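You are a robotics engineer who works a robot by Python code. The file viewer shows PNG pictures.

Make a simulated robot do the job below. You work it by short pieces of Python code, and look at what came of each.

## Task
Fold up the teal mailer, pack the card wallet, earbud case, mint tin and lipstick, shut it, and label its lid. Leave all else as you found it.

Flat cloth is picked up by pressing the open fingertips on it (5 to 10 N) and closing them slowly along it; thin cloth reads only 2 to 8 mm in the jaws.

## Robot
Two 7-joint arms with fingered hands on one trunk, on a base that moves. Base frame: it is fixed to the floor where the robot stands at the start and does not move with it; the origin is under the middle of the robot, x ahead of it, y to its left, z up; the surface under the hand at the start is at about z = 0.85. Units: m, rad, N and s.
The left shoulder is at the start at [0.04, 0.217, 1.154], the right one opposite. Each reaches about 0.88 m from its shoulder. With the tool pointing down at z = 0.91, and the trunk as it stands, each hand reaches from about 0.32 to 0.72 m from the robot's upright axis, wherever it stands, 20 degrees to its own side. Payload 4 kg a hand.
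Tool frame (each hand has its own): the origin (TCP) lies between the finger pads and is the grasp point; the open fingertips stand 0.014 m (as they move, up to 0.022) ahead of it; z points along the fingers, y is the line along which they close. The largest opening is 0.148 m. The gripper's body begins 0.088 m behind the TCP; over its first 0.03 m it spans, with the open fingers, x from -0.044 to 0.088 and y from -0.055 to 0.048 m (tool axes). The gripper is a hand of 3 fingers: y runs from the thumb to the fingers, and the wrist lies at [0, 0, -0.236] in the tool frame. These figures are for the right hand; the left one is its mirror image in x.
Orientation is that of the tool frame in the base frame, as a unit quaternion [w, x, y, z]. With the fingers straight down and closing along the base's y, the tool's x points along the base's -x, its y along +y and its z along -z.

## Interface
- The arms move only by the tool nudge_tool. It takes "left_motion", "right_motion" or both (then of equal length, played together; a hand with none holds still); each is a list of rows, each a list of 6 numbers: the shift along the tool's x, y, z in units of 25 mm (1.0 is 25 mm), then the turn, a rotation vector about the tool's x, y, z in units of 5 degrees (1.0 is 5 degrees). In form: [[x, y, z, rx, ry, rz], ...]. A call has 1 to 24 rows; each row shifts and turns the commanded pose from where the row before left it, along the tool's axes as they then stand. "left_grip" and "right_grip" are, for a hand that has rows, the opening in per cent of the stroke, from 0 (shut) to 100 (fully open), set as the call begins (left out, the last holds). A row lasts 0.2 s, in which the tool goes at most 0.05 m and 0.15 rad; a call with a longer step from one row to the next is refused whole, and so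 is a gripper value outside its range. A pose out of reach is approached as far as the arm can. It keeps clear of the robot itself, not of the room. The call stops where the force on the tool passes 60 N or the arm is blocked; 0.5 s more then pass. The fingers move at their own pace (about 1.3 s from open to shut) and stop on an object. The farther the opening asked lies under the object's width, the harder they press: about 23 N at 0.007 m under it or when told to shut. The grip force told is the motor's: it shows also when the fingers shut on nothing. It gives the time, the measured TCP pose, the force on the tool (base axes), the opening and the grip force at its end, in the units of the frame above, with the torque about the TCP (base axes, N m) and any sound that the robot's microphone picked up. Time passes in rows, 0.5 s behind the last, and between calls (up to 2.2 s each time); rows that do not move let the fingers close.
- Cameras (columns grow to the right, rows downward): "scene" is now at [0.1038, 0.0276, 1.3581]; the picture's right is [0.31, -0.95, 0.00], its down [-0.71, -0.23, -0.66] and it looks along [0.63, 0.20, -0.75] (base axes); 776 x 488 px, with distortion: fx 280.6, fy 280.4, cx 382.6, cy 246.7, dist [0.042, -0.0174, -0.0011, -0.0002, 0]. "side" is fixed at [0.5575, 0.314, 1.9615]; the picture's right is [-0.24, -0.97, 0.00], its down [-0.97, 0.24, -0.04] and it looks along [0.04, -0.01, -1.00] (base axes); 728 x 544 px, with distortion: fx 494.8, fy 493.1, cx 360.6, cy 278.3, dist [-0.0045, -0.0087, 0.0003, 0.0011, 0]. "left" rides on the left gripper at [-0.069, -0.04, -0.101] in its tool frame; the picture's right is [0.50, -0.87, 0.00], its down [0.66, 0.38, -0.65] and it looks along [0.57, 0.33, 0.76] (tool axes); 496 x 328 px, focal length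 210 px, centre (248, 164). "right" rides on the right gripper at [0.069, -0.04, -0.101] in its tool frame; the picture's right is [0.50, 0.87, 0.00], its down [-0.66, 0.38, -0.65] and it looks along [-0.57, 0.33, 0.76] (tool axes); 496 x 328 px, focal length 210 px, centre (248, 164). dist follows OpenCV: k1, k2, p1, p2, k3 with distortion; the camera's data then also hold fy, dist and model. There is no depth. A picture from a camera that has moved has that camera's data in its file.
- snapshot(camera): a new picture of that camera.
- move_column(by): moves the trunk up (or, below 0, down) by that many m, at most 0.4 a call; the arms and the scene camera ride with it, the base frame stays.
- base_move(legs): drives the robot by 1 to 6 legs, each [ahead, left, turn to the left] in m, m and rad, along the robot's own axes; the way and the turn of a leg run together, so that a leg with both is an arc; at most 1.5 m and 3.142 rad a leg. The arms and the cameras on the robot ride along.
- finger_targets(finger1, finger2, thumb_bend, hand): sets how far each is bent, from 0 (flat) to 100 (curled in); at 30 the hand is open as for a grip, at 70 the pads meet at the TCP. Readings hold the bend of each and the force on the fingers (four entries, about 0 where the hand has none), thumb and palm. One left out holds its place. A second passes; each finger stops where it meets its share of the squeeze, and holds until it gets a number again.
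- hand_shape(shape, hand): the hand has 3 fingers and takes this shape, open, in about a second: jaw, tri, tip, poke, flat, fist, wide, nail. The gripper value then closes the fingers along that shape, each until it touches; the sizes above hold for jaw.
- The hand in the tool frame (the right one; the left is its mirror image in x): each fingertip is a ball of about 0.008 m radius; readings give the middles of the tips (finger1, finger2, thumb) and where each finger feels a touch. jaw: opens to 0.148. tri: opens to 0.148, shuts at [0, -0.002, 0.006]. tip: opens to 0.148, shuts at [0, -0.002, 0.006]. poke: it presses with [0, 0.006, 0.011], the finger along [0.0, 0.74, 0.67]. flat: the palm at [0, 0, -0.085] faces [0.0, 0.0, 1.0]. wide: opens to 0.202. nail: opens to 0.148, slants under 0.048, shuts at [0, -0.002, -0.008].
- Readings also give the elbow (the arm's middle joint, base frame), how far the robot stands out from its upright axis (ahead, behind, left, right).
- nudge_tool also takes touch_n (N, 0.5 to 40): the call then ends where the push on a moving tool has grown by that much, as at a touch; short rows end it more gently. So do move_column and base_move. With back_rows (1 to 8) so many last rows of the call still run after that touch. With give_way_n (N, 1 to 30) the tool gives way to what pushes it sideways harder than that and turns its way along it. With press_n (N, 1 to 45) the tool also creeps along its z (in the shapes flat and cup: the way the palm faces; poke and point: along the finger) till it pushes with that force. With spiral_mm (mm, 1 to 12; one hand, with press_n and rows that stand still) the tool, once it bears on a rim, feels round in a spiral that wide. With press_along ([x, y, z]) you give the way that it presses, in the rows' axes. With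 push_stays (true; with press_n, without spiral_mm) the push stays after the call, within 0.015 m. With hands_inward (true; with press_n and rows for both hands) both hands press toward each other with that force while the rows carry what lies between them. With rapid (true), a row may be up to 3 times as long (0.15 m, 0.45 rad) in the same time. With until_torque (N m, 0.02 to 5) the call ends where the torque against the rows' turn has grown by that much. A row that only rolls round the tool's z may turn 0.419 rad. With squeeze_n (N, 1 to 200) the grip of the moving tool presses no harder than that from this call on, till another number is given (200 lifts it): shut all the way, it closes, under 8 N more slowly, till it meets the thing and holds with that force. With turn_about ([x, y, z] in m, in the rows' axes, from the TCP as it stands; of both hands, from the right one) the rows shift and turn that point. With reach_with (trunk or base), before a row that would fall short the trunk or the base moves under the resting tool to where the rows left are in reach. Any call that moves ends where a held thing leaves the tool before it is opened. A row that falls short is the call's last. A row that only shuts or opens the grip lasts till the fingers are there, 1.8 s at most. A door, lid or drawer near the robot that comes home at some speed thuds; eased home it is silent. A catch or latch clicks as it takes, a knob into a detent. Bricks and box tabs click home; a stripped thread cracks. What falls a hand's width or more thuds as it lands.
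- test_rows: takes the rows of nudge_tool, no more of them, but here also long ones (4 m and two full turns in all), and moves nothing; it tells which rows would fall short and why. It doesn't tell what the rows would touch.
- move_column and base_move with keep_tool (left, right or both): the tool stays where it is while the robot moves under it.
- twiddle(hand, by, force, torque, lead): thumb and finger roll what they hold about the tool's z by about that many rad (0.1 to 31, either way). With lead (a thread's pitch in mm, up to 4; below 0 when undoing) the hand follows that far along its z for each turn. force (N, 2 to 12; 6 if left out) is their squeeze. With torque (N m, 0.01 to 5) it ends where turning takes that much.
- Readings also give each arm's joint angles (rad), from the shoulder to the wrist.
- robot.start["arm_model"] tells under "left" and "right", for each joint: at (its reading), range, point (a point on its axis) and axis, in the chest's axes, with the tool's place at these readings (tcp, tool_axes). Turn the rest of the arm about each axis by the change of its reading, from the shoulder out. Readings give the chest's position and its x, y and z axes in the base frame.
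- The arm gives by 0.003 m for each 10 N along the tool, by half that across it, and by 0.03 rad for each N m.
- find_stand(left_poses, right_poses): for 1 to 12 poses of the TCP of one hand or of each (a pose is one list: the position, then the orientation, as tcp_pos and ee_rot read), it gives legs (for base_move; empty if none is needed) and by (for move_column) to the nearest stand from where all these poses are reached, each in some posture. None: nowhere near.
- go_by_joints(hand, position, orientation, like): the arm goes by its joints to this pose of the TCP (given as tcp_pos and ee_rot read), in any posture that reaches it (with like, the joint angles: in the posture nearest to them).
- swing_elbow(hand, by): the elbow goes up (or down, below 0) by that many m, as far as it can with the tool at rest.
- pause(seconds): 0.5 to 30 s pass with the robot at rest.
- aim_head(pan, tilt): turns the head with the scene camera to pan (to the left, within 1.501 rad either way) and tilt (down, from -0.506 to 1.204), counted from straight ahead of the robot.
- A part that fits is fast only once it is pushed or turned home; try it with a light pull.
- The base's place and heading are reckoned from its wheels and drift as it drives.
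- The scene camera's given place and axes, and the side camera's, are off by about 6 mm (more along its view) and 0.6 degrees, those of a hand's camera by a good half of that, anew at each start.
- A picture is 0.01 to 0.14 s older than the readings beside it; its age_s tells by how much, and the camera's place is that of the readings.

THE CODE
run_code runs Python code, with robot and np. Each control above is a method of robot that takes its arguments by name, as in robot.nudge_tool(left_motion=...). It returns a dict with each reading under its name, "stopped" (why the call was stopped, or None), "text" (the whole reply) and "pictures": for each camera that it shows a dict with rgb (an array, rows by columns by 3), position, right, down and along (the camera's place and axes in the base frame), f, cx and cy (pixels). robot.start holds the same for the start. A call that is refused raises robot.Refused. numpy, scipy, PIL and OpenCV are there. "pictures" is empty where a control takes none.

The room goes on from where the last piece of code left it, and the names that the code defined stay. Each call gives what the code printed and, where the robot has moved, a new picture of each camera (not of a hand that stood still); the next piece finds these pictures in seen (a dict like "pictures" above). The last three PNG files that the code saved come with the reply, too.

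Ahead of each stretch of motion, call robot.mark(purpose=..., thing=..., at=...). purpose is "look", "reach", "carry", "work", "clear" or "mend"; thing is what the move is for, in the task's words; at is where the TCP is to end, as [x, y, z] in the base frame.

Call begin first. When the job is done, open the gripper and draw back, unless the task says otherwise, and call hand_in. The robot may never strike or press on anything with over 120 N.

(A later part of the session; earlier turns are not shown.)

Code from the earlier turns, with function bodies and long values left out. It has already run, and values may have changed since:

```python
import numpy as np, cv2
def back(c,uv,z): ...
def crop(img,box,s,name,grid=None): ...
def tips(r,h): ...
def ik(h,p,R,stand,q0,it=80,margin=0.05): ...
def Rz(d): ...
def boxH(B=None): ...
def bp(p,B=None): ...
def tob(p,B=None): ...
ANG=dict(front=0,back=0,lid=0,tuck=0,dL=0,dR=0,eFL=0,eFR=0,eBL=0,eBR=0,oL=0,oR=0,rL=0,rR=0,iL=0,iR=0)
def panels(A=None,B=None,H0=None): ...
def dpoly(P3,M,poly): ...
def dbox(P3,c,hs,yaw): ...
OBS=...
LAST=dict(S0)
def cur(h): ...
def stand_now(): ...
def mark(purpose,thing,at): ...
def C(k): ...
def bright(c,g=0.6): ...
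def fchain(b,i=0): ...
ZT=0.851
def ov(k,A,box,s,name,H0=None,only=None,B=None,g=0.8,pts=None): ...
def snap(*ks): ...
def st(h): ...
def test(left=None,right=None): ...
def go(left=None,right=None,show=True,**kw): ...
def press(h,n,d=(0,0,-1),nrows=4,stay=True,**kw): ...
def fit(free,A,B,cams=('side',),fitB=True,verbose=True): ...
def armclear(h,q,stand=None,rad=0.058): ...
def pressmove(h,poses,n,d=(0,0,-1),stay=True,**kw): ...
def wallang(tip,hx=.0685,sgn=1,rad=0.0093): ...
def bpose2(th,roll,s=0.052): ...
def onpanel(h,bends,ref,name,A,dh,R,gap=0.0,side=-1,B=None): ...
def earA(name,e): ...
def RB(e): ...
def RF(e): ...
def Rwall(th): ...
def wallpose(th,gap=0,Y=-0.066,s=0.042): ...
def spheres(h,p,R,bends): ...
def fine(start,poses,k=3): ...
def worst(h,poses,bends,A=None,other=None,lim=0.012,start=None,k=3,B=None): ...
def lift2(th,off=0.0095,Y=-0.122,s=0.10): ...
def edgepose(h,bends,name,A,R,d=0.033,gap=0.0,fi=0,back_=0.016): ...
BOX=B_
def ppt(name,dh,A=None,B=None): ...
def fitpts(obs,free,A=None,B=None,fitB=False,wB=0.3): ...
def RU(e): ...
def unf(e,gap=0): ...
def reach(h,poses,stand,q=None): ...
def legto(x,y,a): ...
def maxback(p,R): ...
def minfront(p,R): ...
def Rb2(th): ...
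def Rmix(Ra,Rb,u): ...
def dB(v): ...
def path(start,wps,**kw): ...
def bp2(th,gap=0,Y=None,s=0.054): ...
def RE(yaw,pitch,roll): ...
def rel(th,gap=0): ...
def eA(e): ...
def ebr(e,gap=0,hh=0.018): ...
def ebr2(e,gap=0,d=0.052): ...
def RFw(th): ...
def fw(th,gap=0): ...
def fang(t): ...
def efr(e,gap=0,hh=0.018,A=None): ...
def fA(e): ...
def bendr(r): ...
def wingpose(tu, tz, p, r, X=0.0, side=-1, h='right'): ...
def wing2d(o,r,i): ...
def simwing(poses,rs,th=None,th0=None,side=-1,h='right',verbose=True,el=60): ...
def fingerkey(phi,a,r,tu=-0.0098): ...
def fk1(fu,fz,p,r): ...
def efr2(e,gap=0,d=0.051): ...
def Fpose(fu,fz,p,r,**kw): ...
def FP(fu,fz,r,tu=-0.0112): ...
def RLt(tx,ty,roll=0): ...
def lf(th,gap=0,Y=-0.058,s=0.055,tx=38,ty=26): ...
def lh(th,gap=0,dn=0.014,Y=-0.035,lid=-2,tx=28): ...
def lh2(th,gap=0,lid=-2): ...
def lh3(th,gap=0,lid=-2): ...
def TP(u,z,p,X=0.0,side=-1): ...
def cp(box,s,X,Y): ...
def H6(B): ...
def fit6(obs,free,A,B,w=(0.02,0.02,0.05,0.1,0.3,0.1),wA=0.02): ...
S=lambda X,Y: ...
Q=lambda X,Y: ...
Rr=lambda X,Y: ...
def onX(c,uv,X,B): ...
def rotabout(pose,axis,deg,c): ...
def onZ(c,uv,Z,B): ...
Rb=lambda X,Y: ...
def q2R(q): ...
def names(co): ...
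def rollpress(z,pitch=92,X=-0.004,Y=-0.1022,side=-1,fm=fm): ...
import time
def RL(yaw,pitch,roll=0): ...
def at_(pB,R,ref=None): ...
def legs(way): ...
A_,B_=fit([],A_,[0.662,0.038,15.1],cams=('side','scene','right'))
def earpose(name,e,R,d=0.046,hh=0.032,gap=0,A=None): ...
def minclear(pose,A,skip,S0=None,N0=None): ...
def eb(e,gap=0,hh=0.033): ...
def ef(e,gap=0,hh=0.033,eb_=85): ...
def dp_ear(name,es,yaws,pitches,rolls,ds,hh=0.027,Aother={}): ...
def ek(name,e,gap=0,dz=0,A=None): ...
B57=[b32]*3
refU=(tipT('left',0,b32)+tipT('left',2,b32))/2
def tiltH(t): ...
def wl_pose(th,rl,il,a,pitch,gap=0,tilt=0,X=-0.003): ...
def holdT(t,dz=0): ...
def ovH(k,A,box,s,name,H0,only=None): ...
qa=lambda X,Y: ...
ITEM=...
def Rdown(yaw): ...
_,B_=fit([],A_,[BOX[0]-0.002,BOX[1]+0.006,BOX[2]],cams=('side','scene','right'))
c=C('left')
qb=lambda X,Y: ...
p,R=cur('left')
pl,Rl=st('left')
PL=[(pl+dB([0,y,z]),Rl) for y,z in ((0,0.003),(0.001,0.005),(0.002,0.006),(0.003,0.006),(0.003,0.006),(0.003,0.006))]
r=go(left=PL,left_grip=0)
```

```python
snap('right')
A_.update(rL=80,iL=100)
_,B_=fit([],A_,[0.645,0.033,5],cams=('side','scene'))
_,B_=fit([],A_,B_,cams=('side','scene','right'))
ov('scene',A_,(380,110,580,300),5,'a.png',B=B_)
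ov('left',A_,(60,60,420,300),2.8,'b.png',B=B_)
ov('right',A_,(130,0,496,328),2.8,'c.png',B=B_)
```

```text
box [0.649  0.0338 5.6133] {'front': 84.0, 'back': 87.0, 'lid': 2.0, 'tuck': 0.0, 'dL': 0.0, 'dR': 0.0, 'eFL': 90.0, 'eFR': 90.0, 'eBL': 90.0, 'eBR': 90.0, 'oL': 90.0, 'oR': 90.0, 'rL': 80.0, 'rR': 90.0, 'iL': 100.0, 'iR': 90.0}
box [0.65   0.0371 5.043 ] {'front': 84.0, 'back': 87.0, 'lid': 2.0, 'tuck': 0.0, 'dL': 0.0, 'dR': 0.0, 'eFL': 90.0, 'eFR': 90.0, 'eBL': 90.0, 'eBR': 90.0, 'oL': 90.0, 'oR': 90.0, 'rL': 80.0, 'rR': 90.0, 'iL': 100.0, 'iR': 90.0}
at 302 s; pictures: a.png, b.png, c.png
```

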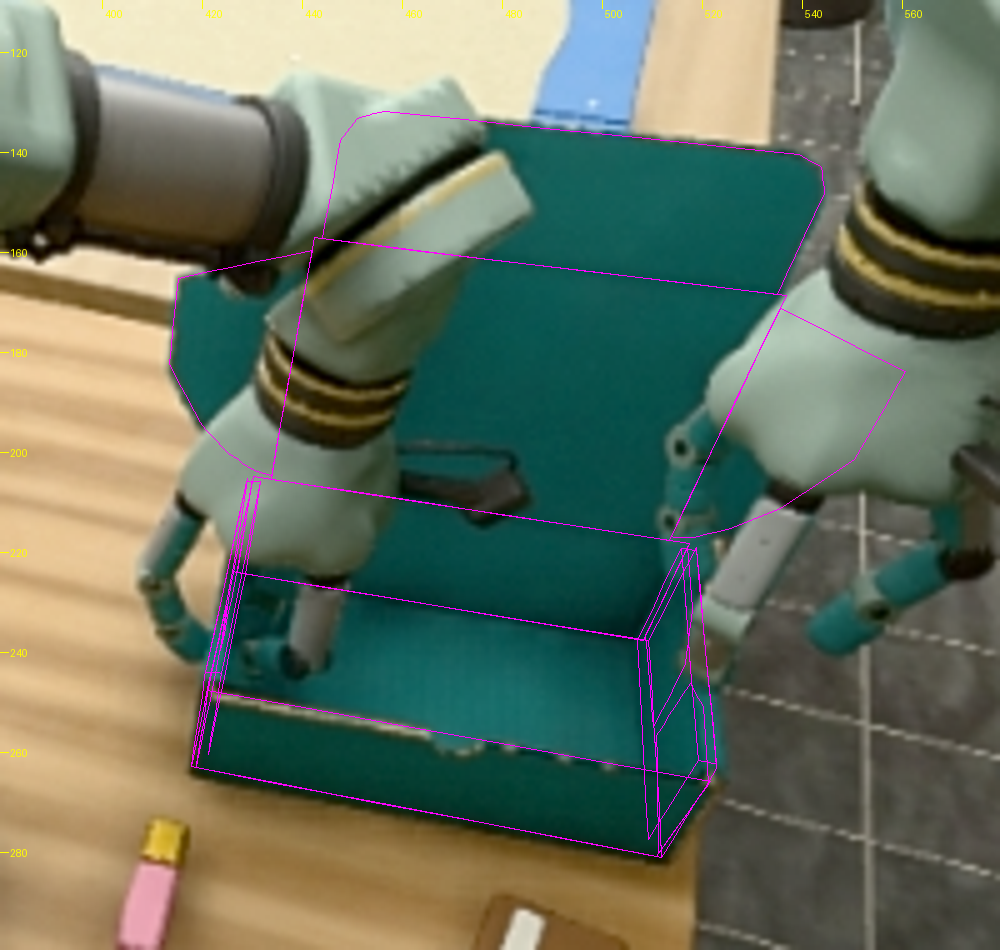

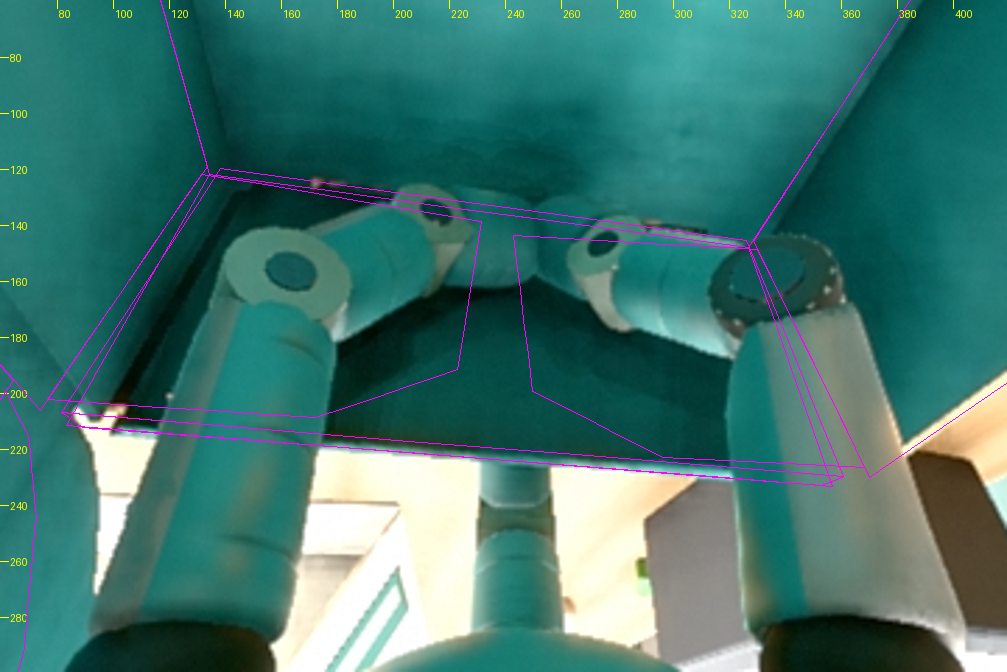

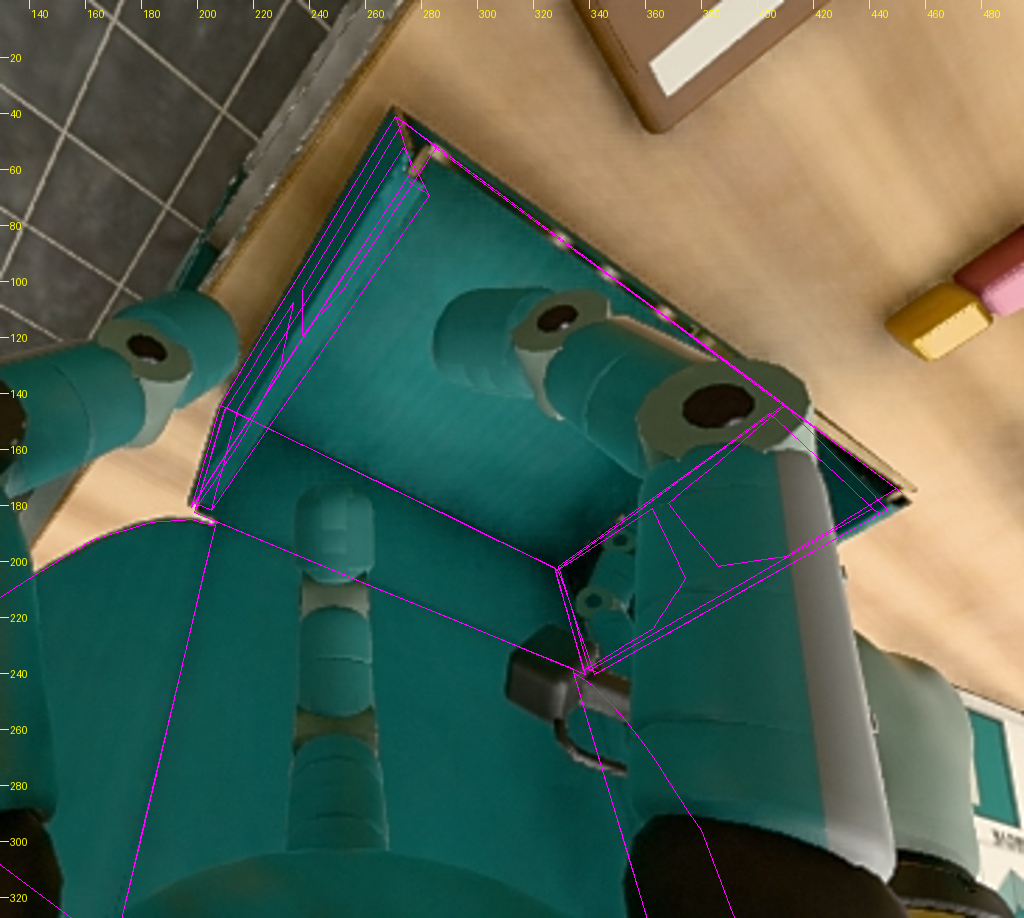

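```python
crop(bright(C('left'),0.55)['rgb'],(135,112,215,142),13,'a.png',10)
crop(bright(C('left'),0.55)['rgb'],(270,125,350,155),13,'b.png',10)
c=C('left'); qb=lambda X,Y:cp((60,60),2.8,X,Y)
B_=[0.649,0.0345,5.5]
p,R=cur('left'); print([tob2 for tob2 in [np.round((np.linalg.inv(boxH(B_))@np.r_[p+R@np.array(t),1])[:3],4) for t in LAST['left_touch'] if t is not None]])
for nm,q,Z in [('foot back',(240,190),0.003),('foot front',(745,243),0.003),('floor L',(225,175),0.002),('floor L',(195,5),0.002),('floor R',(770,240),0.002),('floor R',(918,5),0.002),('roll in',(112,426),0.069),('roll in',(720,470),0.069),('roll out',(720,479),0.068),('roll out',(300,449),0.068)]:
    print(nm,np.round(onZ(c,qb(*q),Z,B_),4))
```

```text
[array([-0.0044,  0.1112,  0.0223]), array([-0.0098,  0.0993,  0.0228])]
foot back [0.0633 0.1106 0.003 ]
foot front [-0.0631  0.1066  0.003 ]
floor L [0.0664 0.1074 0.002 ]
floor L [0.0636 0.0674 0.002 ]
floor R [-0.0697  0.1054  0.002 ]
floor R [-0.0682  0.0448  0.002 ]
roll in [0.0607 0.1032 0.069 ]
roll in [-0.0392  0.1023  0.069 ]
roll out [-0.0419  0.108   0.068 ]
roll out [0.0333 0.1085 0.068 ]
at 302 s; pictures: a.png, b.png
```

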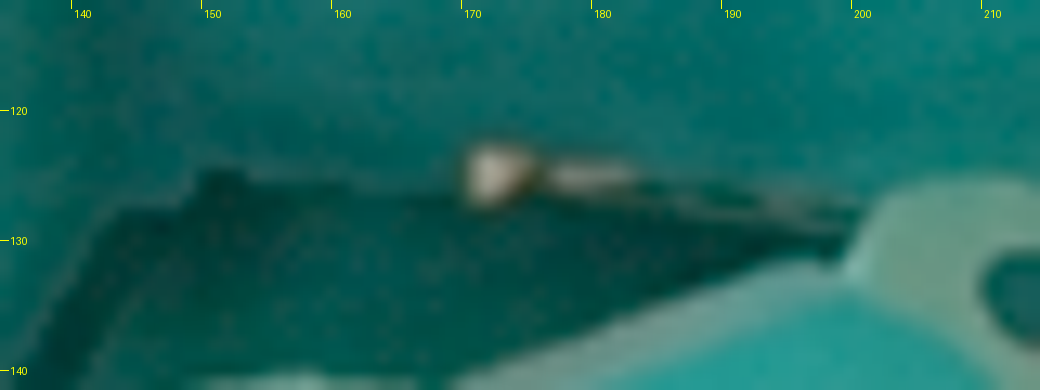

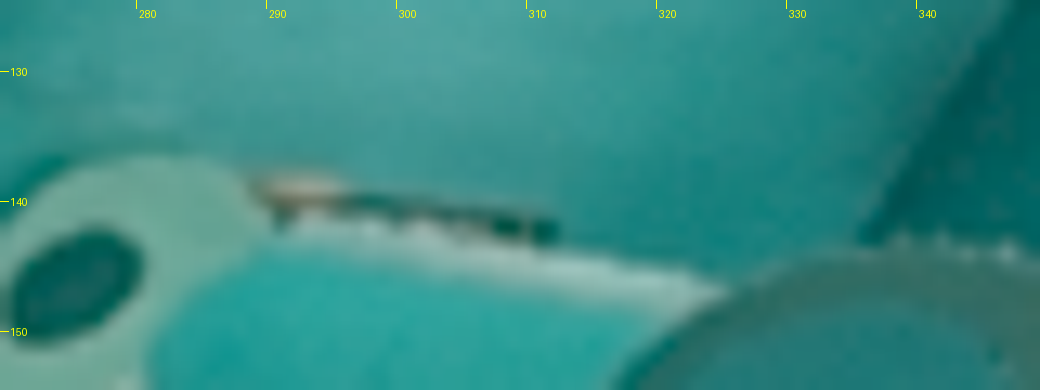

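```python
B_=[0.649,0.036,5.5]; BOX[:]=B_; ANG.update(A_)
def ltop(z,Y=0.1025,X=-0.003,pitch=92):
    R=RL(0,pitch,-120); return bp([X,Y,z+0.008])-R@refU,R
pl,Rl=st('left'); e=ltop(0.073)
ws=[(pl+[0,0,-0.002],Rl),(ltop(0.02,Y=0.0845,X=-0.004,pitch=97)[0],Rmix(Rl,e[1],0.4)),ltop(0.05,Y=0.082,pitch=94),ltop(0.076,Y=0.086),ltop(0.083,Y=0.098),ltop(0.079),e]
PL=[ws[0],ws[0]]+path(ws[0],ws[1:],step=0.014)
print(len(PL),worst('left',PL[2:],B57,lim=0.008,start=ws[0]))
def grasp(item,h,yaw,off,z):
    x,y,a,L,W,H=ITEM[item]; R=Rdown(yaw); return np.array([x,y,ZT+z])+R[:,1]*off,R
gW=grasp('wallet','right',-9,0.012,0.016); preW=(gW[0]+[0,0,0.055],gW[1])
pr,Rr_=st('right'); PR=path((pr,Rr_),[(np.array([0.55,-0.04,0.965]),Rmix(Rr_,gW[1],0.7)),preW],step=0.02)
b68=bendr(0.008+0.074*0.68)
print(len(PR),worst('right',PR,[b68]*3,lim=0.015)); print(test(left=PL,right=PR))
mark('work','teal mailer: top of the left wall',e[0])
r=go(left=PL,right=PR,left_grip=32,right_grip=68)
print(np.round(tob(tips(LAST,'left')),4))
snap('left'); ov('left',A_,(100,60,400,260),3.4,'b.png',only=['iL','rL','oL','base'])
```

```text
10 {'t0-iL': (1, 0), 'f0-iL': (4, 0), 't2-rL': (4, 7), 't0-rL': (4, 7), 't2-iL': (4, 7), 't0-eBL': (5, 0), 't0-oL': (6, 7), 't2-oL': (6, 7), 't2-eFL': (7, 7), 'f0-eBL': (8, 0)}
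10 {'t1-front': (11, 8), 'f1-front': (14, 8)}
True
t 304.6 stopped: None
  left p [0.6345, 0.1511, 0.9393] F [-0.5, -0.2, 0.2] T [0.0, -0.02, 0.02] gap 0.0468 bend [58.0, 57.0, 58.0] ff [0.0, 0.0, 0.0, 0.1, 0.0, 0.0] q [ 1.78  0.25 -1.98  1.27 -1.75  1.58 -2.07]
  right p [0.4938, -0.0164, 0.9191] F [0.6, 0.1, 0.0] T [-0.02, 0.0, 0.0] gap 0.0983 bend [43.0, 43.0, 44.0] ff [0.0, 0.0, 0.0, 0.1, 0.0, 0.1] q [ 1.97  0.32 -2.2   1.94 -1.66  1.17  2.85]
   left miss mm [-0.2 -2.2  0.9] deg [-0.1  0.2 -0. ] elbow [0.4451, 0.3409, 1.2434]
   right miss mm [-1.1 -1.3 -2.9] deg [-0.1  0.2  0.3] elbow [0.4305, -0.2465, 1.303]
[[ 0.0224  0.1002  0.0819]
 [-0.002   0.1473  0.0841]
 [-0.0297  0.1011  0.0823]]
at 305 s; pictures: scene, right, left, side, b.png
```

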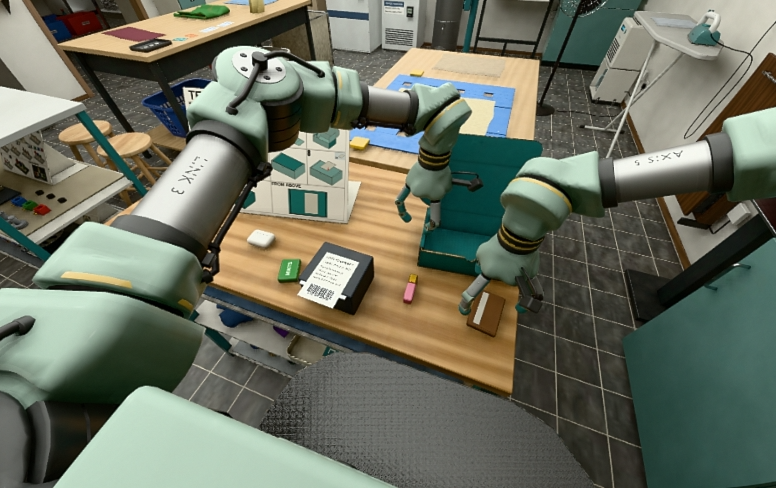

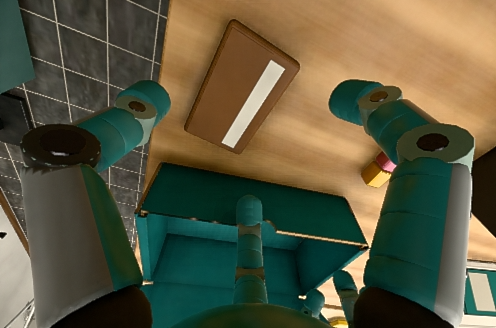

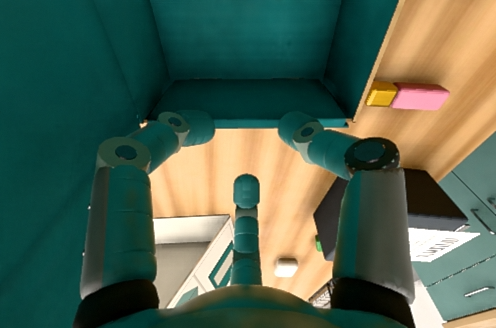

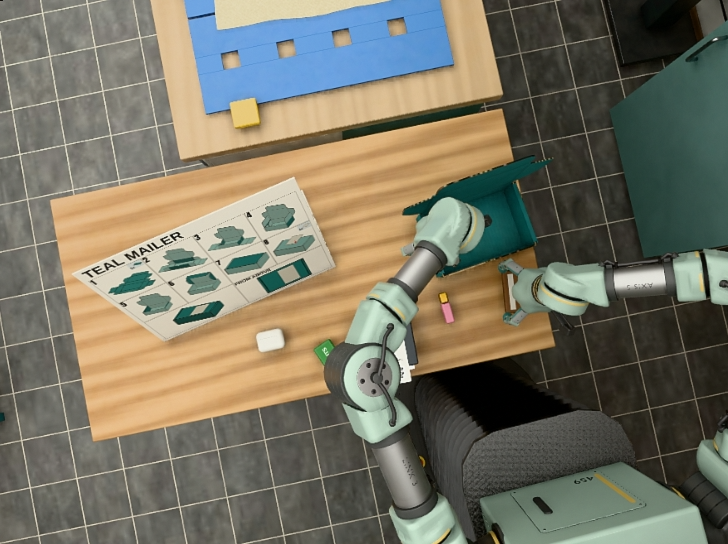

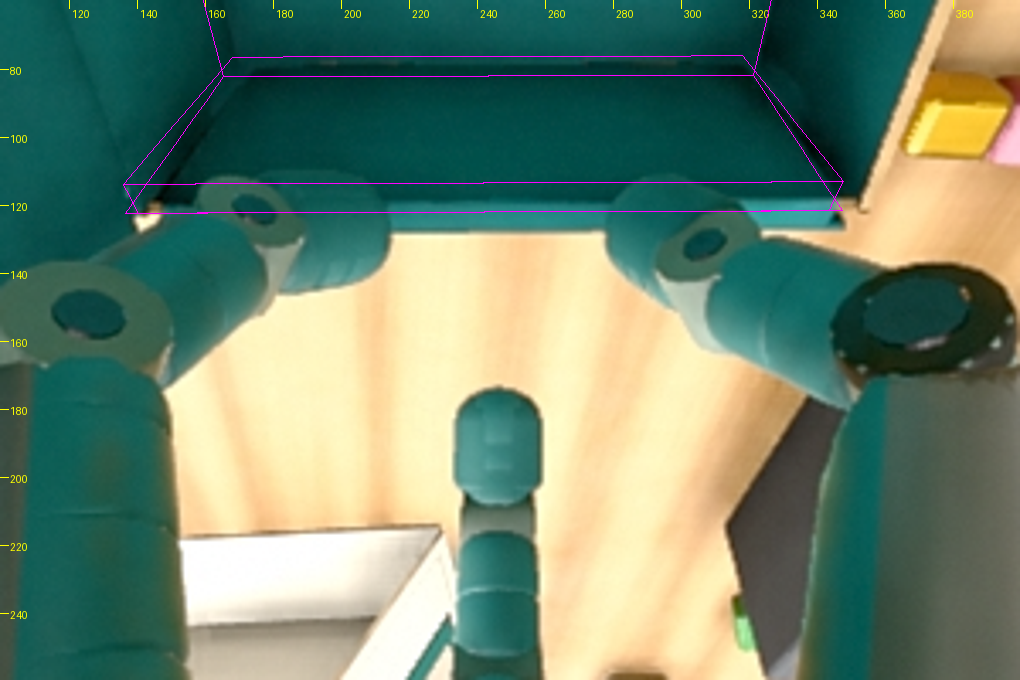

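```python
c=C('left'); qb=lambda X,Y:cp((100,60),3.4,X,Y)
for nm,q,Z in [('in',(500,201),0.069),('in',(500,201),0.071),('out',(500,231),0.068),('front end in',(826,200),0.07),('front end out',(846,228),0.068),('foot',(500,64),0.003)]: print(nm,np.round(onZ(c,qb(*q),Z,B_),4))
pl,Rl=st('left'); PL=[(pl+dB([0.001,0.0025,-0.002]),Rl)]
r=go(left=PL)
print(np.round(tob(tips(LAST,'left')),4))
r=press('left',18,nrows=7,stay=False)
print(np.round(tob(tips(LAST,'left')),4),r.get('left_touch'))
```

```text
in [-0.003   0.1033  0.069 ]
in [-0.003   0.1021  0.071 ]
out [-0.003   0.1105  0.068 ]
front end in [-0.063   0.1027  0.07  ]
front end out [-0.0698  0.1101  0.068 ]
foot [-0.003   0.1031  0.003 ]
t 305.2 stopped: None
  left p [0.6352, 0.1564, 0.9366] F [-0.2, 0.0, 0.0] T [0.0, -0.01, 0.0] gap 0.0468 bend [58.0, 57.0, 58.0] ff [0.1, 0.0, 0.0, 0.0, 0.0, 0.0] q [ 1.77  0.25 -1.98  1.26 -1.75  1.58 -2.07]
  ( right [0.4938, -0.0163, 0.9191] F [0.0, 0.2, -0.2] )
   left miss mm [-0.3  0.8  0.4] deg [ 0.   0.1 -0. ] elbow [0.4424, 0.3435, 1.241]
[[ 0.0236  0.1054  0.0792]
 [-0.0008  0.1525  0.0815]
 [-0.0285  0.1063  0.0795]]
t 307.2 stopped: None
  >> heard: click, click
  left p [0.6326, 0.1524, 0.93] F [-3.3, 0.0, 16.5] T [-0.28, 0.26, -0.02] gap 0.0466 bend [62.0, 59.0, 57.0] ff [3.4, 0.0, 0.0, 0.0, 12.9, 0.0] q [ 1.76  0.25 -1.98  1.25 -1.75  1.57 -2.08]
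  ( right [0.4936, -0.0168, 0.92] F [-0.1, 0.5, 0.2] )
[[ 0.0155  0.1054  0.0757]
 [-0.0046  0.1457  0.075 ]
 [-0.0298  0.1033  0.0746]] [[-0.0199, 0.0099, 0.0121], None, [0.0013, -0.0298, 0.0132]]
at 307 s; pictures: scene, left, side
```

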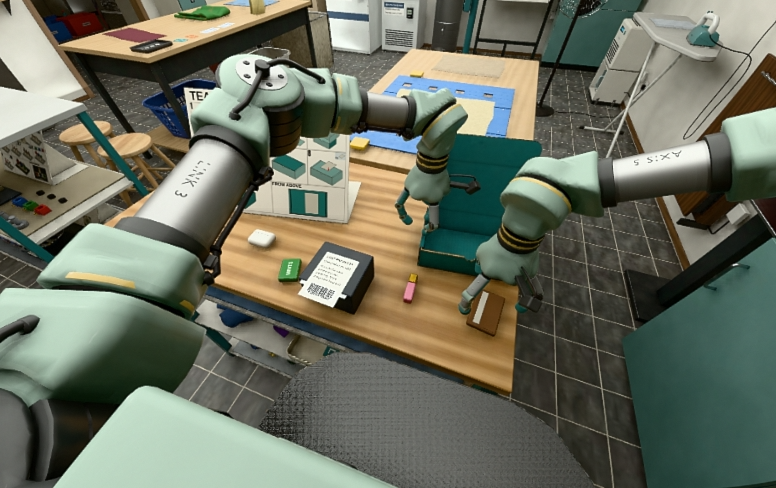

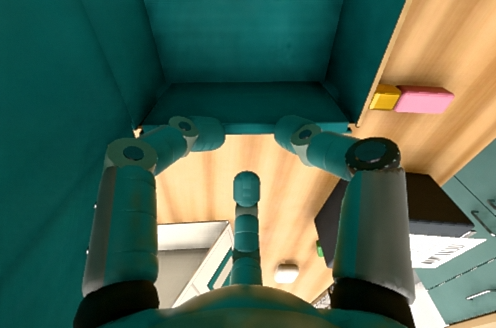

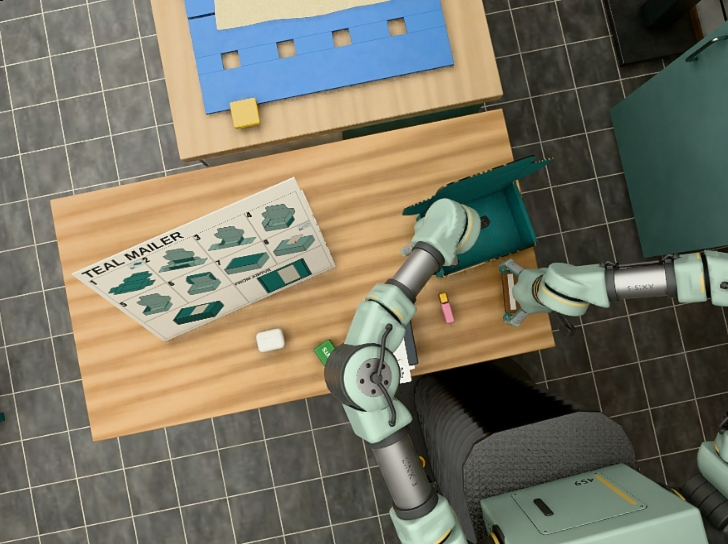

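```python
A_.update(rL=90,iL=90); B_=[0.648,0.037,5.5]; ANG.update(A_); BOX[:]=B_
c=C('right'); cw=np.array([np.ravel(back(c,uv,ZT+0.012)) for uv in [(232,16),(302,62),(240,155),(182,129)]]); print(np.round(cw,4),cw.mean(0))
crop(bright(c,0.8)['rgb'],(160,0,330,175),5.5,'a.png',10)
OFF={'wallet':0.012,'earbud':0.007,'tin':0.005,'lipstick':0.005}; RG={'wallet':0.050,'earbud':0.041,'tin':0.039,'lipstick':0.026}; ZG={'wallet':0.0165,'earbud':0.018,'tin':0.0165,'lipstick':0.0165}
def placepose(item,X,Y,yaw,z0=0.0025):
    R=Rdown(BOX[2]+yaw); return bp([X,Y,z0+ZG[item]])+R[:,1]*OFF[item],R
def itembox(item,X,Y,yaw,z0=0.0025):
    L,W,H=ITEM[item][3:]; return (bp([X,Y,z0+H/2]),(L/2,W/2,H/2),BOX[2]+yaw)
PN=panels(); WALLS=[PN[n] for n in('front','back','lid','tuck','iL','iR','rL','rR','dL','dR')]
_sp={}
def score(item,h,X,Y,yaw,others,z0=0.0025):
    key=(item,h)
    if key not in _sp: _sp[key]=spheres(h,np.zeros(3),np.eye(3),[bendr(RG[item]+0.004)]*3)[0]
    S0=_sp[key]; p,R=placepose(item,X,Y,yaw,z0); Xs=p+S0[:,:3]@R.T
    mw=min((dpoly(Xs,*w)-S0[:,3]-0.0013).min() for w in WALLS)
    mo=min([(dbox(Xs,*o)-S0[:,3]).min() for o in others]+[1])
    c_,hs,a=itembox(item,X,Y,yaw,z0); cs_=np.array([c_+Rz(a)@np.array([sx*hs[0],sy*hs[1],0]) for sx in(-1,-.5,0,.5,1) for sy in(-1,0,1)]); cb=tob(cs_)
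    me=min(0.098-np.abs(cb[:,1]).max()-0.006,0.066+cb[:,0].min()-0.006,0.066-cb[:,0].max())
    mi=min([dbox(cs_,*o).min() for o in others if o[0][2]+o[1][2]>c_[2]-hs[2]+0.002]+[1])
    return min(mw,mo,me,mi),(mw,mo,me,mi)
t0=time.time(); res=[]
for yaw in range(0,360,15):
    for X in np.arange(-0.02,0.021,0.005):
        for Y in np.arange(-0.06,-0.019,0.005):
            s,d=score('wallet','right',X,Y,yaw,[])
            if s>0.005: res.append((round(Y,3),round(s*1000),yaw,round(X,3)))
res.sort(key=lambda r:(r[0],-r[1])); print(res[:25],time.time()-t0)
```

```text
[[ 0.4408 -0.0477  0.863 ]
 [ 0.4481  0.006   0.863 ]
 [ 0.5412 -0.0062  0.863 ]
 [ 0.5325 -0.0625  0.863 ]] [ 0.4906 -0.0276  0.863 ]
[(np.float64(-0.03), 8, 285, np.float64(-0.005)), (np.float64(-0.03), 6, 60, np.float64(0.01)), (np.float64(-0.03), 6, 75, np.float64(0.005)), (np.float64(-0.03), 5, 75, np.float64(0.0)), (np.float64(-0.025), 8, 90, np.float64(-0.01)), (np.float64(-0.025), 8, 90, np.float64(-0.005)), (np.float64(-0.025), 8, 90, np.float64(0.0)), (np.float64(-0.025), 8, 270, np.float64(-0.005)), (np.float64(-0.025), 8, 285, np.float64(-0.005)), (np.float64(-0.025), 7, 270, np.float64(0.0)), (np.float64(-0.025), 6, 60, np.float64(0.01)), (np.float64(-0.025), 6, 75, np.float64(0.005)), (np.float64(-0.025), 5, 75, np.float64(0.0)), (np.float64(-0.02), 13, 90, np.float64(-0.005)), (np.float64(-0.02), 9, 90, np.float64(0.0)), (np.float64(-0.02), 8, 90, np.float64(-0.01)), (np.float64(-0.02), 8, 270, np.float64(-0.005)), (np.float64(-0.02), 8, 285, np.float64(-0.005)), (np.float64(-0.02), 7, 270, np.float64(0.0)), (np.float64(-0.02), 6, 60, np.float64(0.01)), (np.float64(-0.02), 6, 75, np.float64(0.005)), (np.float64(-0.02), 5, 75, np.float64(0.0))] 6.164011001586914
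at 307 s; pictures: a.png
```

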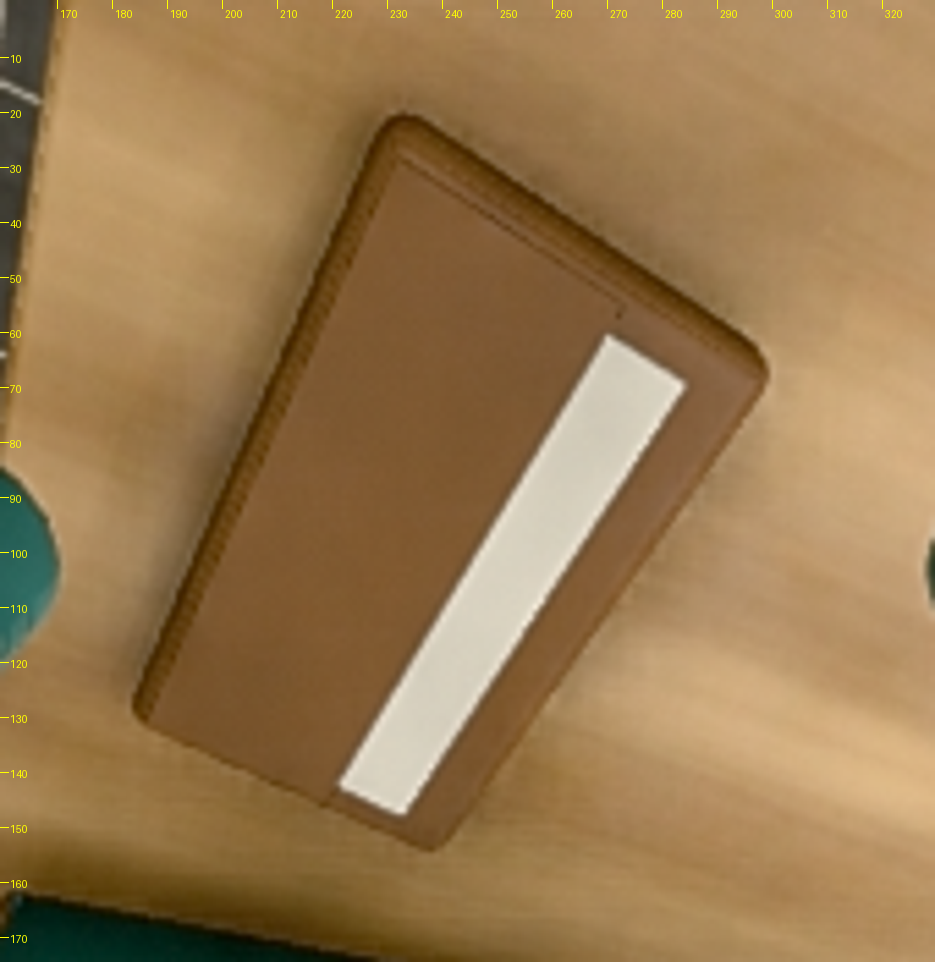

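```python
ITEM['wallet']=(0.492,-0.0272,-9.,0.094,0.0575,0.012)
t0=time.time()
for wp in [(-0.005,-0.027,90),(0.005,-0.03,72),(0.01,-0.03,60)]:
    wb=itembox('wallet',*wp); res=[]
    for yaw in range(0,360,15):
        for X in np.arange(-0.025,0.021,0.0075):
            for Y in np.arange(0.035,0.066,0.005):
                s,d=score('earbud','left',X,Y,yaw,[wb])
                if s>0.001: res.append((round(s*1000),yaw,round(float(X),4),round(float(Y),3),np.round(np.array(d)*1000).tolist()))
    res.sort(reverse=True); print(wp,score('wallet','right',*wp,[])[0]); [print('   ',x) for x in res[:7]]
print(time.time()-t0)
```

```text
(-0.005, -0.027, 90) 0.006142820782545158
(0.005, -0.03, 72) 0.006856352279702394
(0.01, -0.03, 60) 0.006224137313365065
    (4, 225, -0.0175, 0.045, [4.0, 6.0, 6.0, 11.0])
    (3, 225, -0.0175, 0.04, [7.0, 3.0, 6.0, 8.0])
12.981138706207275
at 307 s; pictures: none, as the robot has not moved
```

```python
RG.update(wallet=0.046,earbud=0.0355,tin=0.035,lipstick=0.022); _sp.clear(); OFF['earbud']=0.006
t0=time.time()
for wp in [(-0.005,-0.030,90),(0.0,-0.032,82),(0.005,-0.032,72)]:
    wb=itembox('wallet',*wp); res=[]
    for yaw in list(range(-30,31,15))+list(range(60,121,15))+list(range(150,301,15)):
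        for X in np.arange(-0.0225,0.016,0.0075):
            for Y in np.arange(0.04,0.061,0.004):
                s,d=score('earbud','left',X,Y,yaw,[wb])
                if s>0.002: res.append((round(s*1000),yaw,round(float(X),4),round(float(Y),3),np.round(np.array(d)*1000).tolist()))
    res.sort(reverse=True); print(wp,score('wallet','right',*wp,[])[1]); [print('   ',x) for x in res[:7]]
print(time.time()-t0)
```

```text
(-0.005, -0.03, 90) (np.float64(0.003423691826640966), 1, np.float64(0.01499999999999999), 1)
(0.0, -0.032, 82) (np.float64(0.008118428831337832), 1, np.float64(0.009456174116544305), 1)
(0.005, -0.032, 72) (np.float64(0.007021777670888332), 1, np.float64(0.006416105145848039), 1)
7.556954622268677
at 307 s; pictures: none, as the robot has not moved
```

```python
wp=(0.0,-0.032,82); wb=itembox('wallet',*wp); res=[]
for yaw in range(0,360,15):
    for X in np.arange(-0.0225,0.016,0.0075):
        for Y in np.arange(0.036,0.061,0.004):
            s,d=score('earbud','left',X,Y,yaw,[wb]); res.append((round(s*1000,1),yaw,round(float(X),4),round(float(Y),3),np.round(np.array(d)*1000).tolist()))
res.sort(reverse=True); [print('   ',x) for x in res[:10]]
for b in (44,50,55,57,62): print(b,np.round(np.array(fchain(b,0)),4).tolist())
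res=[]
for X in (-0.01,0,0.01):
  for Y in np.arange(-0.06,-0.03,0.005):
    for yaw in (0,90,180,270):
        s,d=score('earbud','left',X,Y,yaw,[wb],z0=0.0145); res.append((round(s*1000,1),yaw,X,round(float(Y),3),np.round(np.array(d)*1000).tolist()))
res.sort(reverse=True); [print('   ',x) for x in res[:12]]
```

```text
(np.float64(0.6), 210, -0.0225, 0.04, [2.0, 6.0, 1.0, 1.0])
    (np.float64(-0.7), 210, -0.0225, 0.036, [6.0, 6.0, 1.0, -1.0])
    (np.float64(-0.9), 105, -0.015, 0.048, [-0.0, -1.0, 10.0, 3.0])
    (np.float64(-1.0), 345, -0.0225, 0.04, [0.0, -1.0, 3.0, -1.0])
    (np.float64(-1.0), 195, -0.0075, 0.036, [1.0, 0.0, 18.0, -1.0])
    (np.float64(-1.0), 195, -0.015, 0.036, [1.0, -1.0, 11.0, -1.0])
    (np.float64(-1.0), 90, -0.0075, 0.036, [1.0, 0.0, 27.0, -1.0])
    (np.float64(-1.0), 90, -0.015, 0.036, [1.0, 8.0, 22.0, -1.0])
    (np.float64(-1.0), 90, -0.0225, 0.036, [1.0, 13.0, 15.0, -1.0])
    (np.float64(-1.3), 210, -0.015, 0.04, [2.0, -1.0, 8.0, -1.0])
44 [[0.037, 0.0649, 0.0647, 0.0561], [-0.095, -0.0478, -0.0152, 0.006]]
50 [[0.037, 0.064, 0.059, 0.045], [-0.095, -0.0477, -0.014, 0.006]]
55 [[0.037, 0.0585, 0.0512, 0.0355], [-0.095, -0.0465, -0.0145, 0.0059]]
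57 [[0.037, 0.0563, 0.0482, 0.0317], [-0.095, -0.0461, -0.0147, 0.0058]]
62 [[0.037, 0.0508, 0.0404, 0.0222], [-0.095, -0.0449, -0.0152, 0.0057]]
    (np.float64(3.6), 270, 0.01, -0.035, [4.0, 4.0, 27.0, 1000.0])
    (np.float64(3.6), 270, 0, -0.035, [4.0, 4.0, 27.0, 1000.0])
    (np.float64(3.6), 270, -0.01, -0.035, [4.0, 4.0, 27.0, 1000.0])
    (np.float64(3.6), 180, 0, -0.035, [9.0, 4.0, 30.0, 1000.0])
    (np.float64(3.6), 180, 0, -0.04, [9.0, 4.0, 29.0, 1000.0])
    (np.float64(3.6), 180, 0, -0.045, [9.0, 4.0, 24.0, 1000.0])
    (np.float64(3.6), 180, 0, -0.05, [4.0, 4.0, 19.0, 1000.0])
    (np.float64(3.6), 180, -0.01, -0.035, [4.0, 4.0, 20.0, 1000.0])
    (np.float64(3.6), 180, -0.01, -0.04, [4.0, 4.0, 20.0, 1000.0])
    (np.float64(3.6), 180, -0.01, -0.045, [4.0, 4.0, 20.0, 1000.0])
    (np.float64(3.6), 180, -0.01, -0.05, [4.0, 4.0, 19.0, 1000.0])
    (np.float64(3.6), 90, 0, -0.035, [4.0, 4.0, 27.0, 1000.0])
at 307 s; pictures: none, as the robot has not moved
```

```python
for k in ('wallet','lipstick','tin','earbud'):
    x,y,a,L,W,H=ITEM[k]; OBS[k]=(np.array([x,y,ZT+H/2]),(L/2,W/2,H/2),a)
gW=grasp('wallet','right',-9,0.012,0.0168)
PR=path(st('right'),[gW],n=7)
gE=grasp('earbud','left',89,0.006,0.018); preE=(gE[0]+[0,0,0.06],gE[1])
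pl,Rl=st('left'); pm=cur('left')[0]
PL=path((pl,Rl),[(pm+[-0.003,0.003,0.018],Rl),(np.array([0.575,0.24,0.995]),Rmix(Rl,gE[1],0.25)),(np.array([0.525,0.42,0.985]),Rmix(Rl,gE[1],0.72)),preE],step=0.045,rstep=0.22)
b58=bendr(0.008+0.074*0.58)
print(len(PL),worst('left',PL,[b58]*3,lim=0.03)); print(worst('right',PR,[b68]*3,lim=0.012))
try: print(test(left=PL,right=PR))
except Exception as ex: print(ex)
q=np.array(LAST['left_joint angles'])
for ps in PL[::2]+[PL[-1],gE]:
    q,err=ik('left',*ps,stand_now(),q); print(round(err*1000),np.round(q,2),armclear('left',q)[1])
print(reach('right',[gW],stand_now()))
```

```text
15 {'t2-rL': (-1, 0), 't0-rL': (-1, 0), 't2-iL': (-1, 0), 't0-iL': (-1, 0), 't2-eFL': (4, 0), 't0-eBL': (5, 0), 't2-oL': (5, 0), 't0-oL': (5, 0), 'f0-rL': (5, 0), 'f2-rL': (5, 0), 'f0-iL': (5, 0), 'f2-iL': (5, 0), 'f2-eFL': (9, 0), 'f0-lid': (9, 0), 'f2-oL': (9, 0), 'f0-eBL': (10, 0), 'f0-oL': (10, 0), 'f0-dL': (12, 0), 'f0-back': (20, 0), 't2-front': (21, 0), 't0-lid': (21, 0), 't0-dL': (21, 0), 'f2-front': (22, 0), 't0-back': (22, 0), 'palm-dL': (28, 0)}
{'t1-table': (3, 6), 't2-table': (3, 6), 't0-table': (3, 6), 't1-wallet': (4, 6), 't0-wallet': (4, 6), 'f0-wallet': (7, 6), 'f1-wallet': (7, 6), 'f1-front': (9, 3), 't2-wallet': (9, 5), 'f2-wallet': (10, 6), 'f0-table': (10, 6), 'f2-table': (10, 6), 'f1-table': (10, 6)}
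True
0 [ 1.77  0.26 -1.98  1.26 -1.75  1.58 -2.08] {'table': 269, 'printer': 224, 'label': 231, 'card': 224}
0 [ 1.86  0.39 -1.97  1.45 -1.76  1.63 -1.74] {'table': 308, 'printer': 251, 'label': 256, 'card': 233}
0 [ 1.92  0.59 -1.97  1.64 -1.79  1.66 -1.37] {'table': 322, 'printer': 255, 'label': 260, 'card': 223}
0 [ 1.94  0.74 -1.99  1.72 -1.83  1.67 -1.05] {'table': 321, 'printer': 249, 'label': 252, 'card': 216}
0 [ 1.96  0.9  -2.01  1.76 -1.87  1.7  -0.78] {'table': 317, 'printer': 245, 'label': 249, 'card': 217}
0 [ 1.97  1.03 -2.03  1.74 -1.91  1.73 -0.54] {'table': 310, 'printer': 250, 'label': 256, 'card': 215}
0 [ 1.92  1.14 -2.04  1.67 -1.95  1.69 -0.3 ] {'table': 282, 'printer': 247, 'label': 256, 'card': 200}
0 [ 1.86  1.19 -2.04  1.6  -1.96  1.64 -0.14] {'table': 256, 'printer': 246, 'label': 258, 'card': 186}
0 [ 1.86  1.19 -2.04  1.6  -1.96  1.64 -0.14] {'table': 256, 'printer': 246, 'label': 258, 'card': 186}
0 [ 1.71  1.17 -2.03  1.57 -1.94  1.47 -0.07] {'table': 196, 'printer': 201, 'label': 216, 'card': 156}
([(0, np.float64(1.88))], array([ 1.8551,  0.2752, -2.2444,  1.8774, -1.7443,  1.0945,  2.9086]))
at 307 s; pictures: scene, side
```

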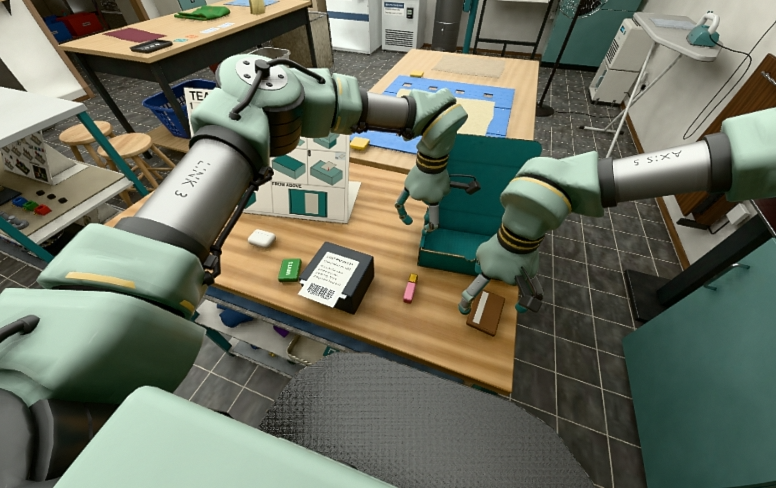

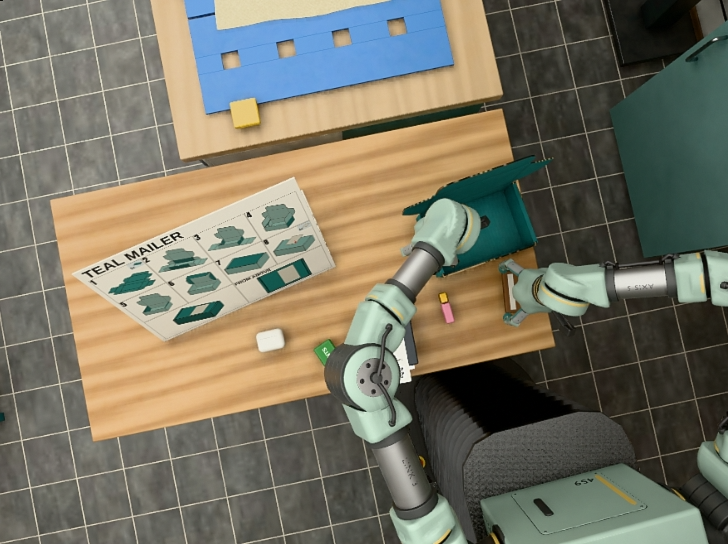

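```python
gW=grasp('wallet','right',-9,0.012,0.0155)
PR=path(st('right'),[gW],n=6)
pl,Rl=st('left'); pm=cur('left')[0]; l1=(pm+[-0.012,0.012,0.035],Rl)
PL=path((pl,Rl),[(pm+[-0.002,0.002,0.016],Rl),l1],n=6,ease=False)
mark('reach','card wallet',gW[0])
r=go(left=PL,right=PR)
print(np.round(tips(LAST,'right')-[0,0,ZT],4),r.get('right_touch'))
PL=path(st('left'),[(np.array([0.575,0.25,0.995]),Rmix(Rl,gE[1],0.27)),(np.array([0.525,0.42,0.985]),Rmix(Rl,gE[1],0.72)),preE],step=0.05,rstep=0.24)
print(len(PL),worst('left',PL,[b58]*3,lim=0.02))
```

```text
t 309.0 stopped: None
  left p [0.6203, 0.1633, 0.9658] F [0.1, -0.3, 1.0] T [-0.02, -0.01, -0.02] gap 0.0466 bend [57.0, 57.0, 58.0] ff [0.1, 0.1, 0.0, 0.0, 0.0, 0.0] q [ 1.84  0.3  -1.97  1.37 -1.74  1.62 -2.05]
  right p [0.4952, -0.0155, 0.8667] F [-0.4, 0.8, -0.1] T [-0.02, 0.05, 0.01] gap 0.0983 bend [43.0, 43.0, 44.0] ff [0.0, 0.0, 0.0, 0.1, 0.1, 0.0] q [ 1.81  0.33 -2.15  1.9  -1.83  1.21  2.89]
   left miss mm [-0.3 -1.1  0.8] deg [-0.   0.3 -0.1] elbow [0.4331, 0.3624, 1.2624]
   right miss mm [ 1.3 -0.2  0.2] deg [-0.1  0.4  0.2] elbow [0.4439, -0.2488, 1.2435]
[[ 0.4508  0.0215  0.0103]
 [ 0.5495  0.0052  0.0088]
 [ 0.4868 -0.0722  0.0097]] None
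13 {}
at 309 s; pictures: scene, right, left, side
```

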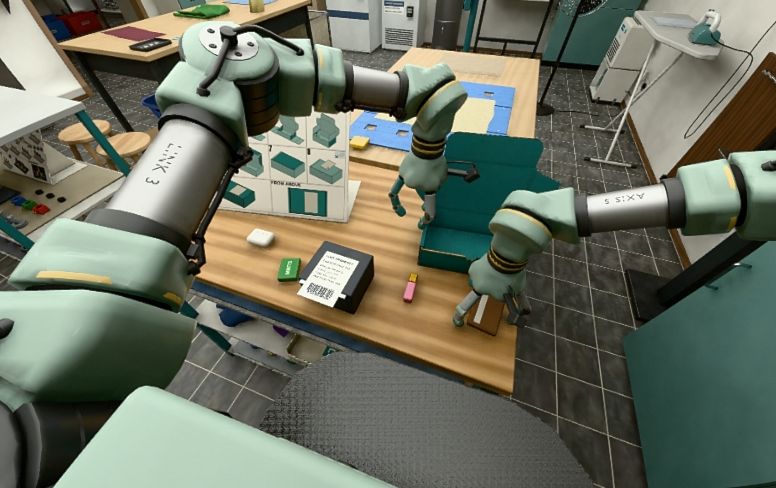

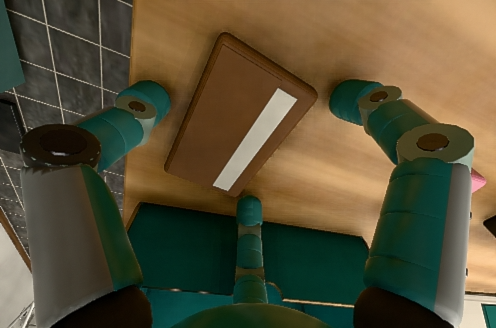

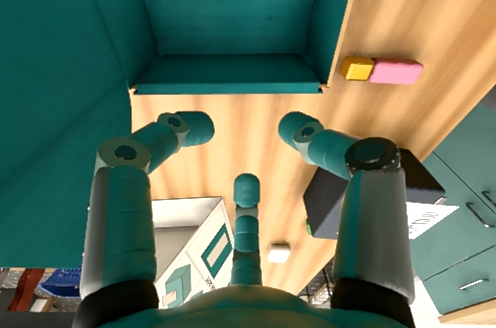

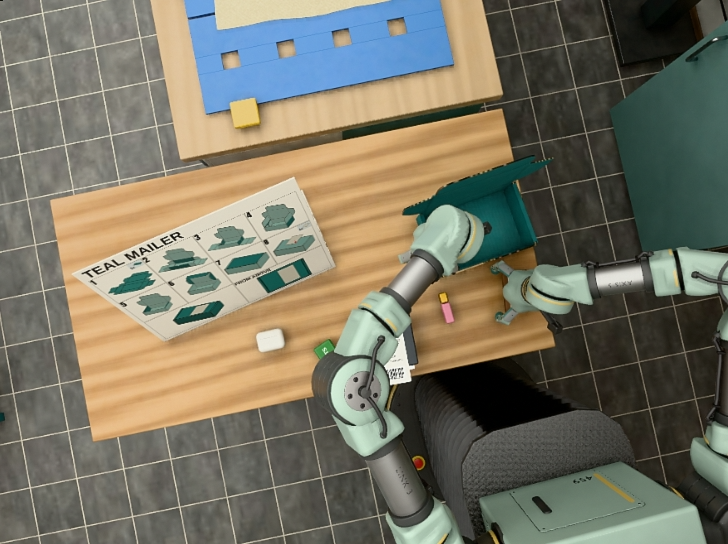

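```python
mark('reach','card wallet and earbud case',preE[0])
pr=st('right'); PR=[(pr[0]+[-0.001,0,-0.0004],pr[1])]
r=go(left=PL,right=PR,left_grip=58,right_grip=38,squeeze_n=10,rapid=True)
print(r['right_fingertips'],r.get('right_touch'),r['right_finger_force'])
```

```text
t 312.9 stopped: None
  left p [0.5112, 0.5258, 0.9295] F [0.2, -0.2, 0.0] T [0.01, -0.02, 0.03] gap 0.0856 bend [47.0, 47.0, 47.0] ff [0.1, 0.0, 0.0, 0.0, 0.0, 0.0] q [ 1.85  1.19 -2.    1.63 -1.98  1.68 -0.13]
  right p [0.4937, -0.0141, 0.8645] F [-0.7, -0.5, 0.3] T [-0.05, -0.02, 0.01] gap 0.0719 bend [54.0, 53.0, 48.0] ff [7.3, 7.3, 0.1, 0.0, 14.3, 0.0] q [ 1.79  0.35 -2.13  1.91 -1.86  1.24  2.89]
   left miss mm [ 1.2 -2.8  0.5] deg [-0.2  0.3 -0.1] elbow [0.2415, 0.6023, 1.2135]
   right miss mm [ 1.2  0.9 -1.2] deg [-0.2  0.4  0.3] elbow [0.444, -0.2528, 1.2402]
[[0.0327, 0.02, 0.005], [-0.0331, 0.0203, 0.0049], [-0.0004, -0.0483, 0.007]] [[0.0332, 0.0151, 0.0055], [-0.0332, 0.0151, 0.0049], [0.0001, -0.0426, 0.0059]] 10.1
at 313 s; pictures: scene, right, left, side
```

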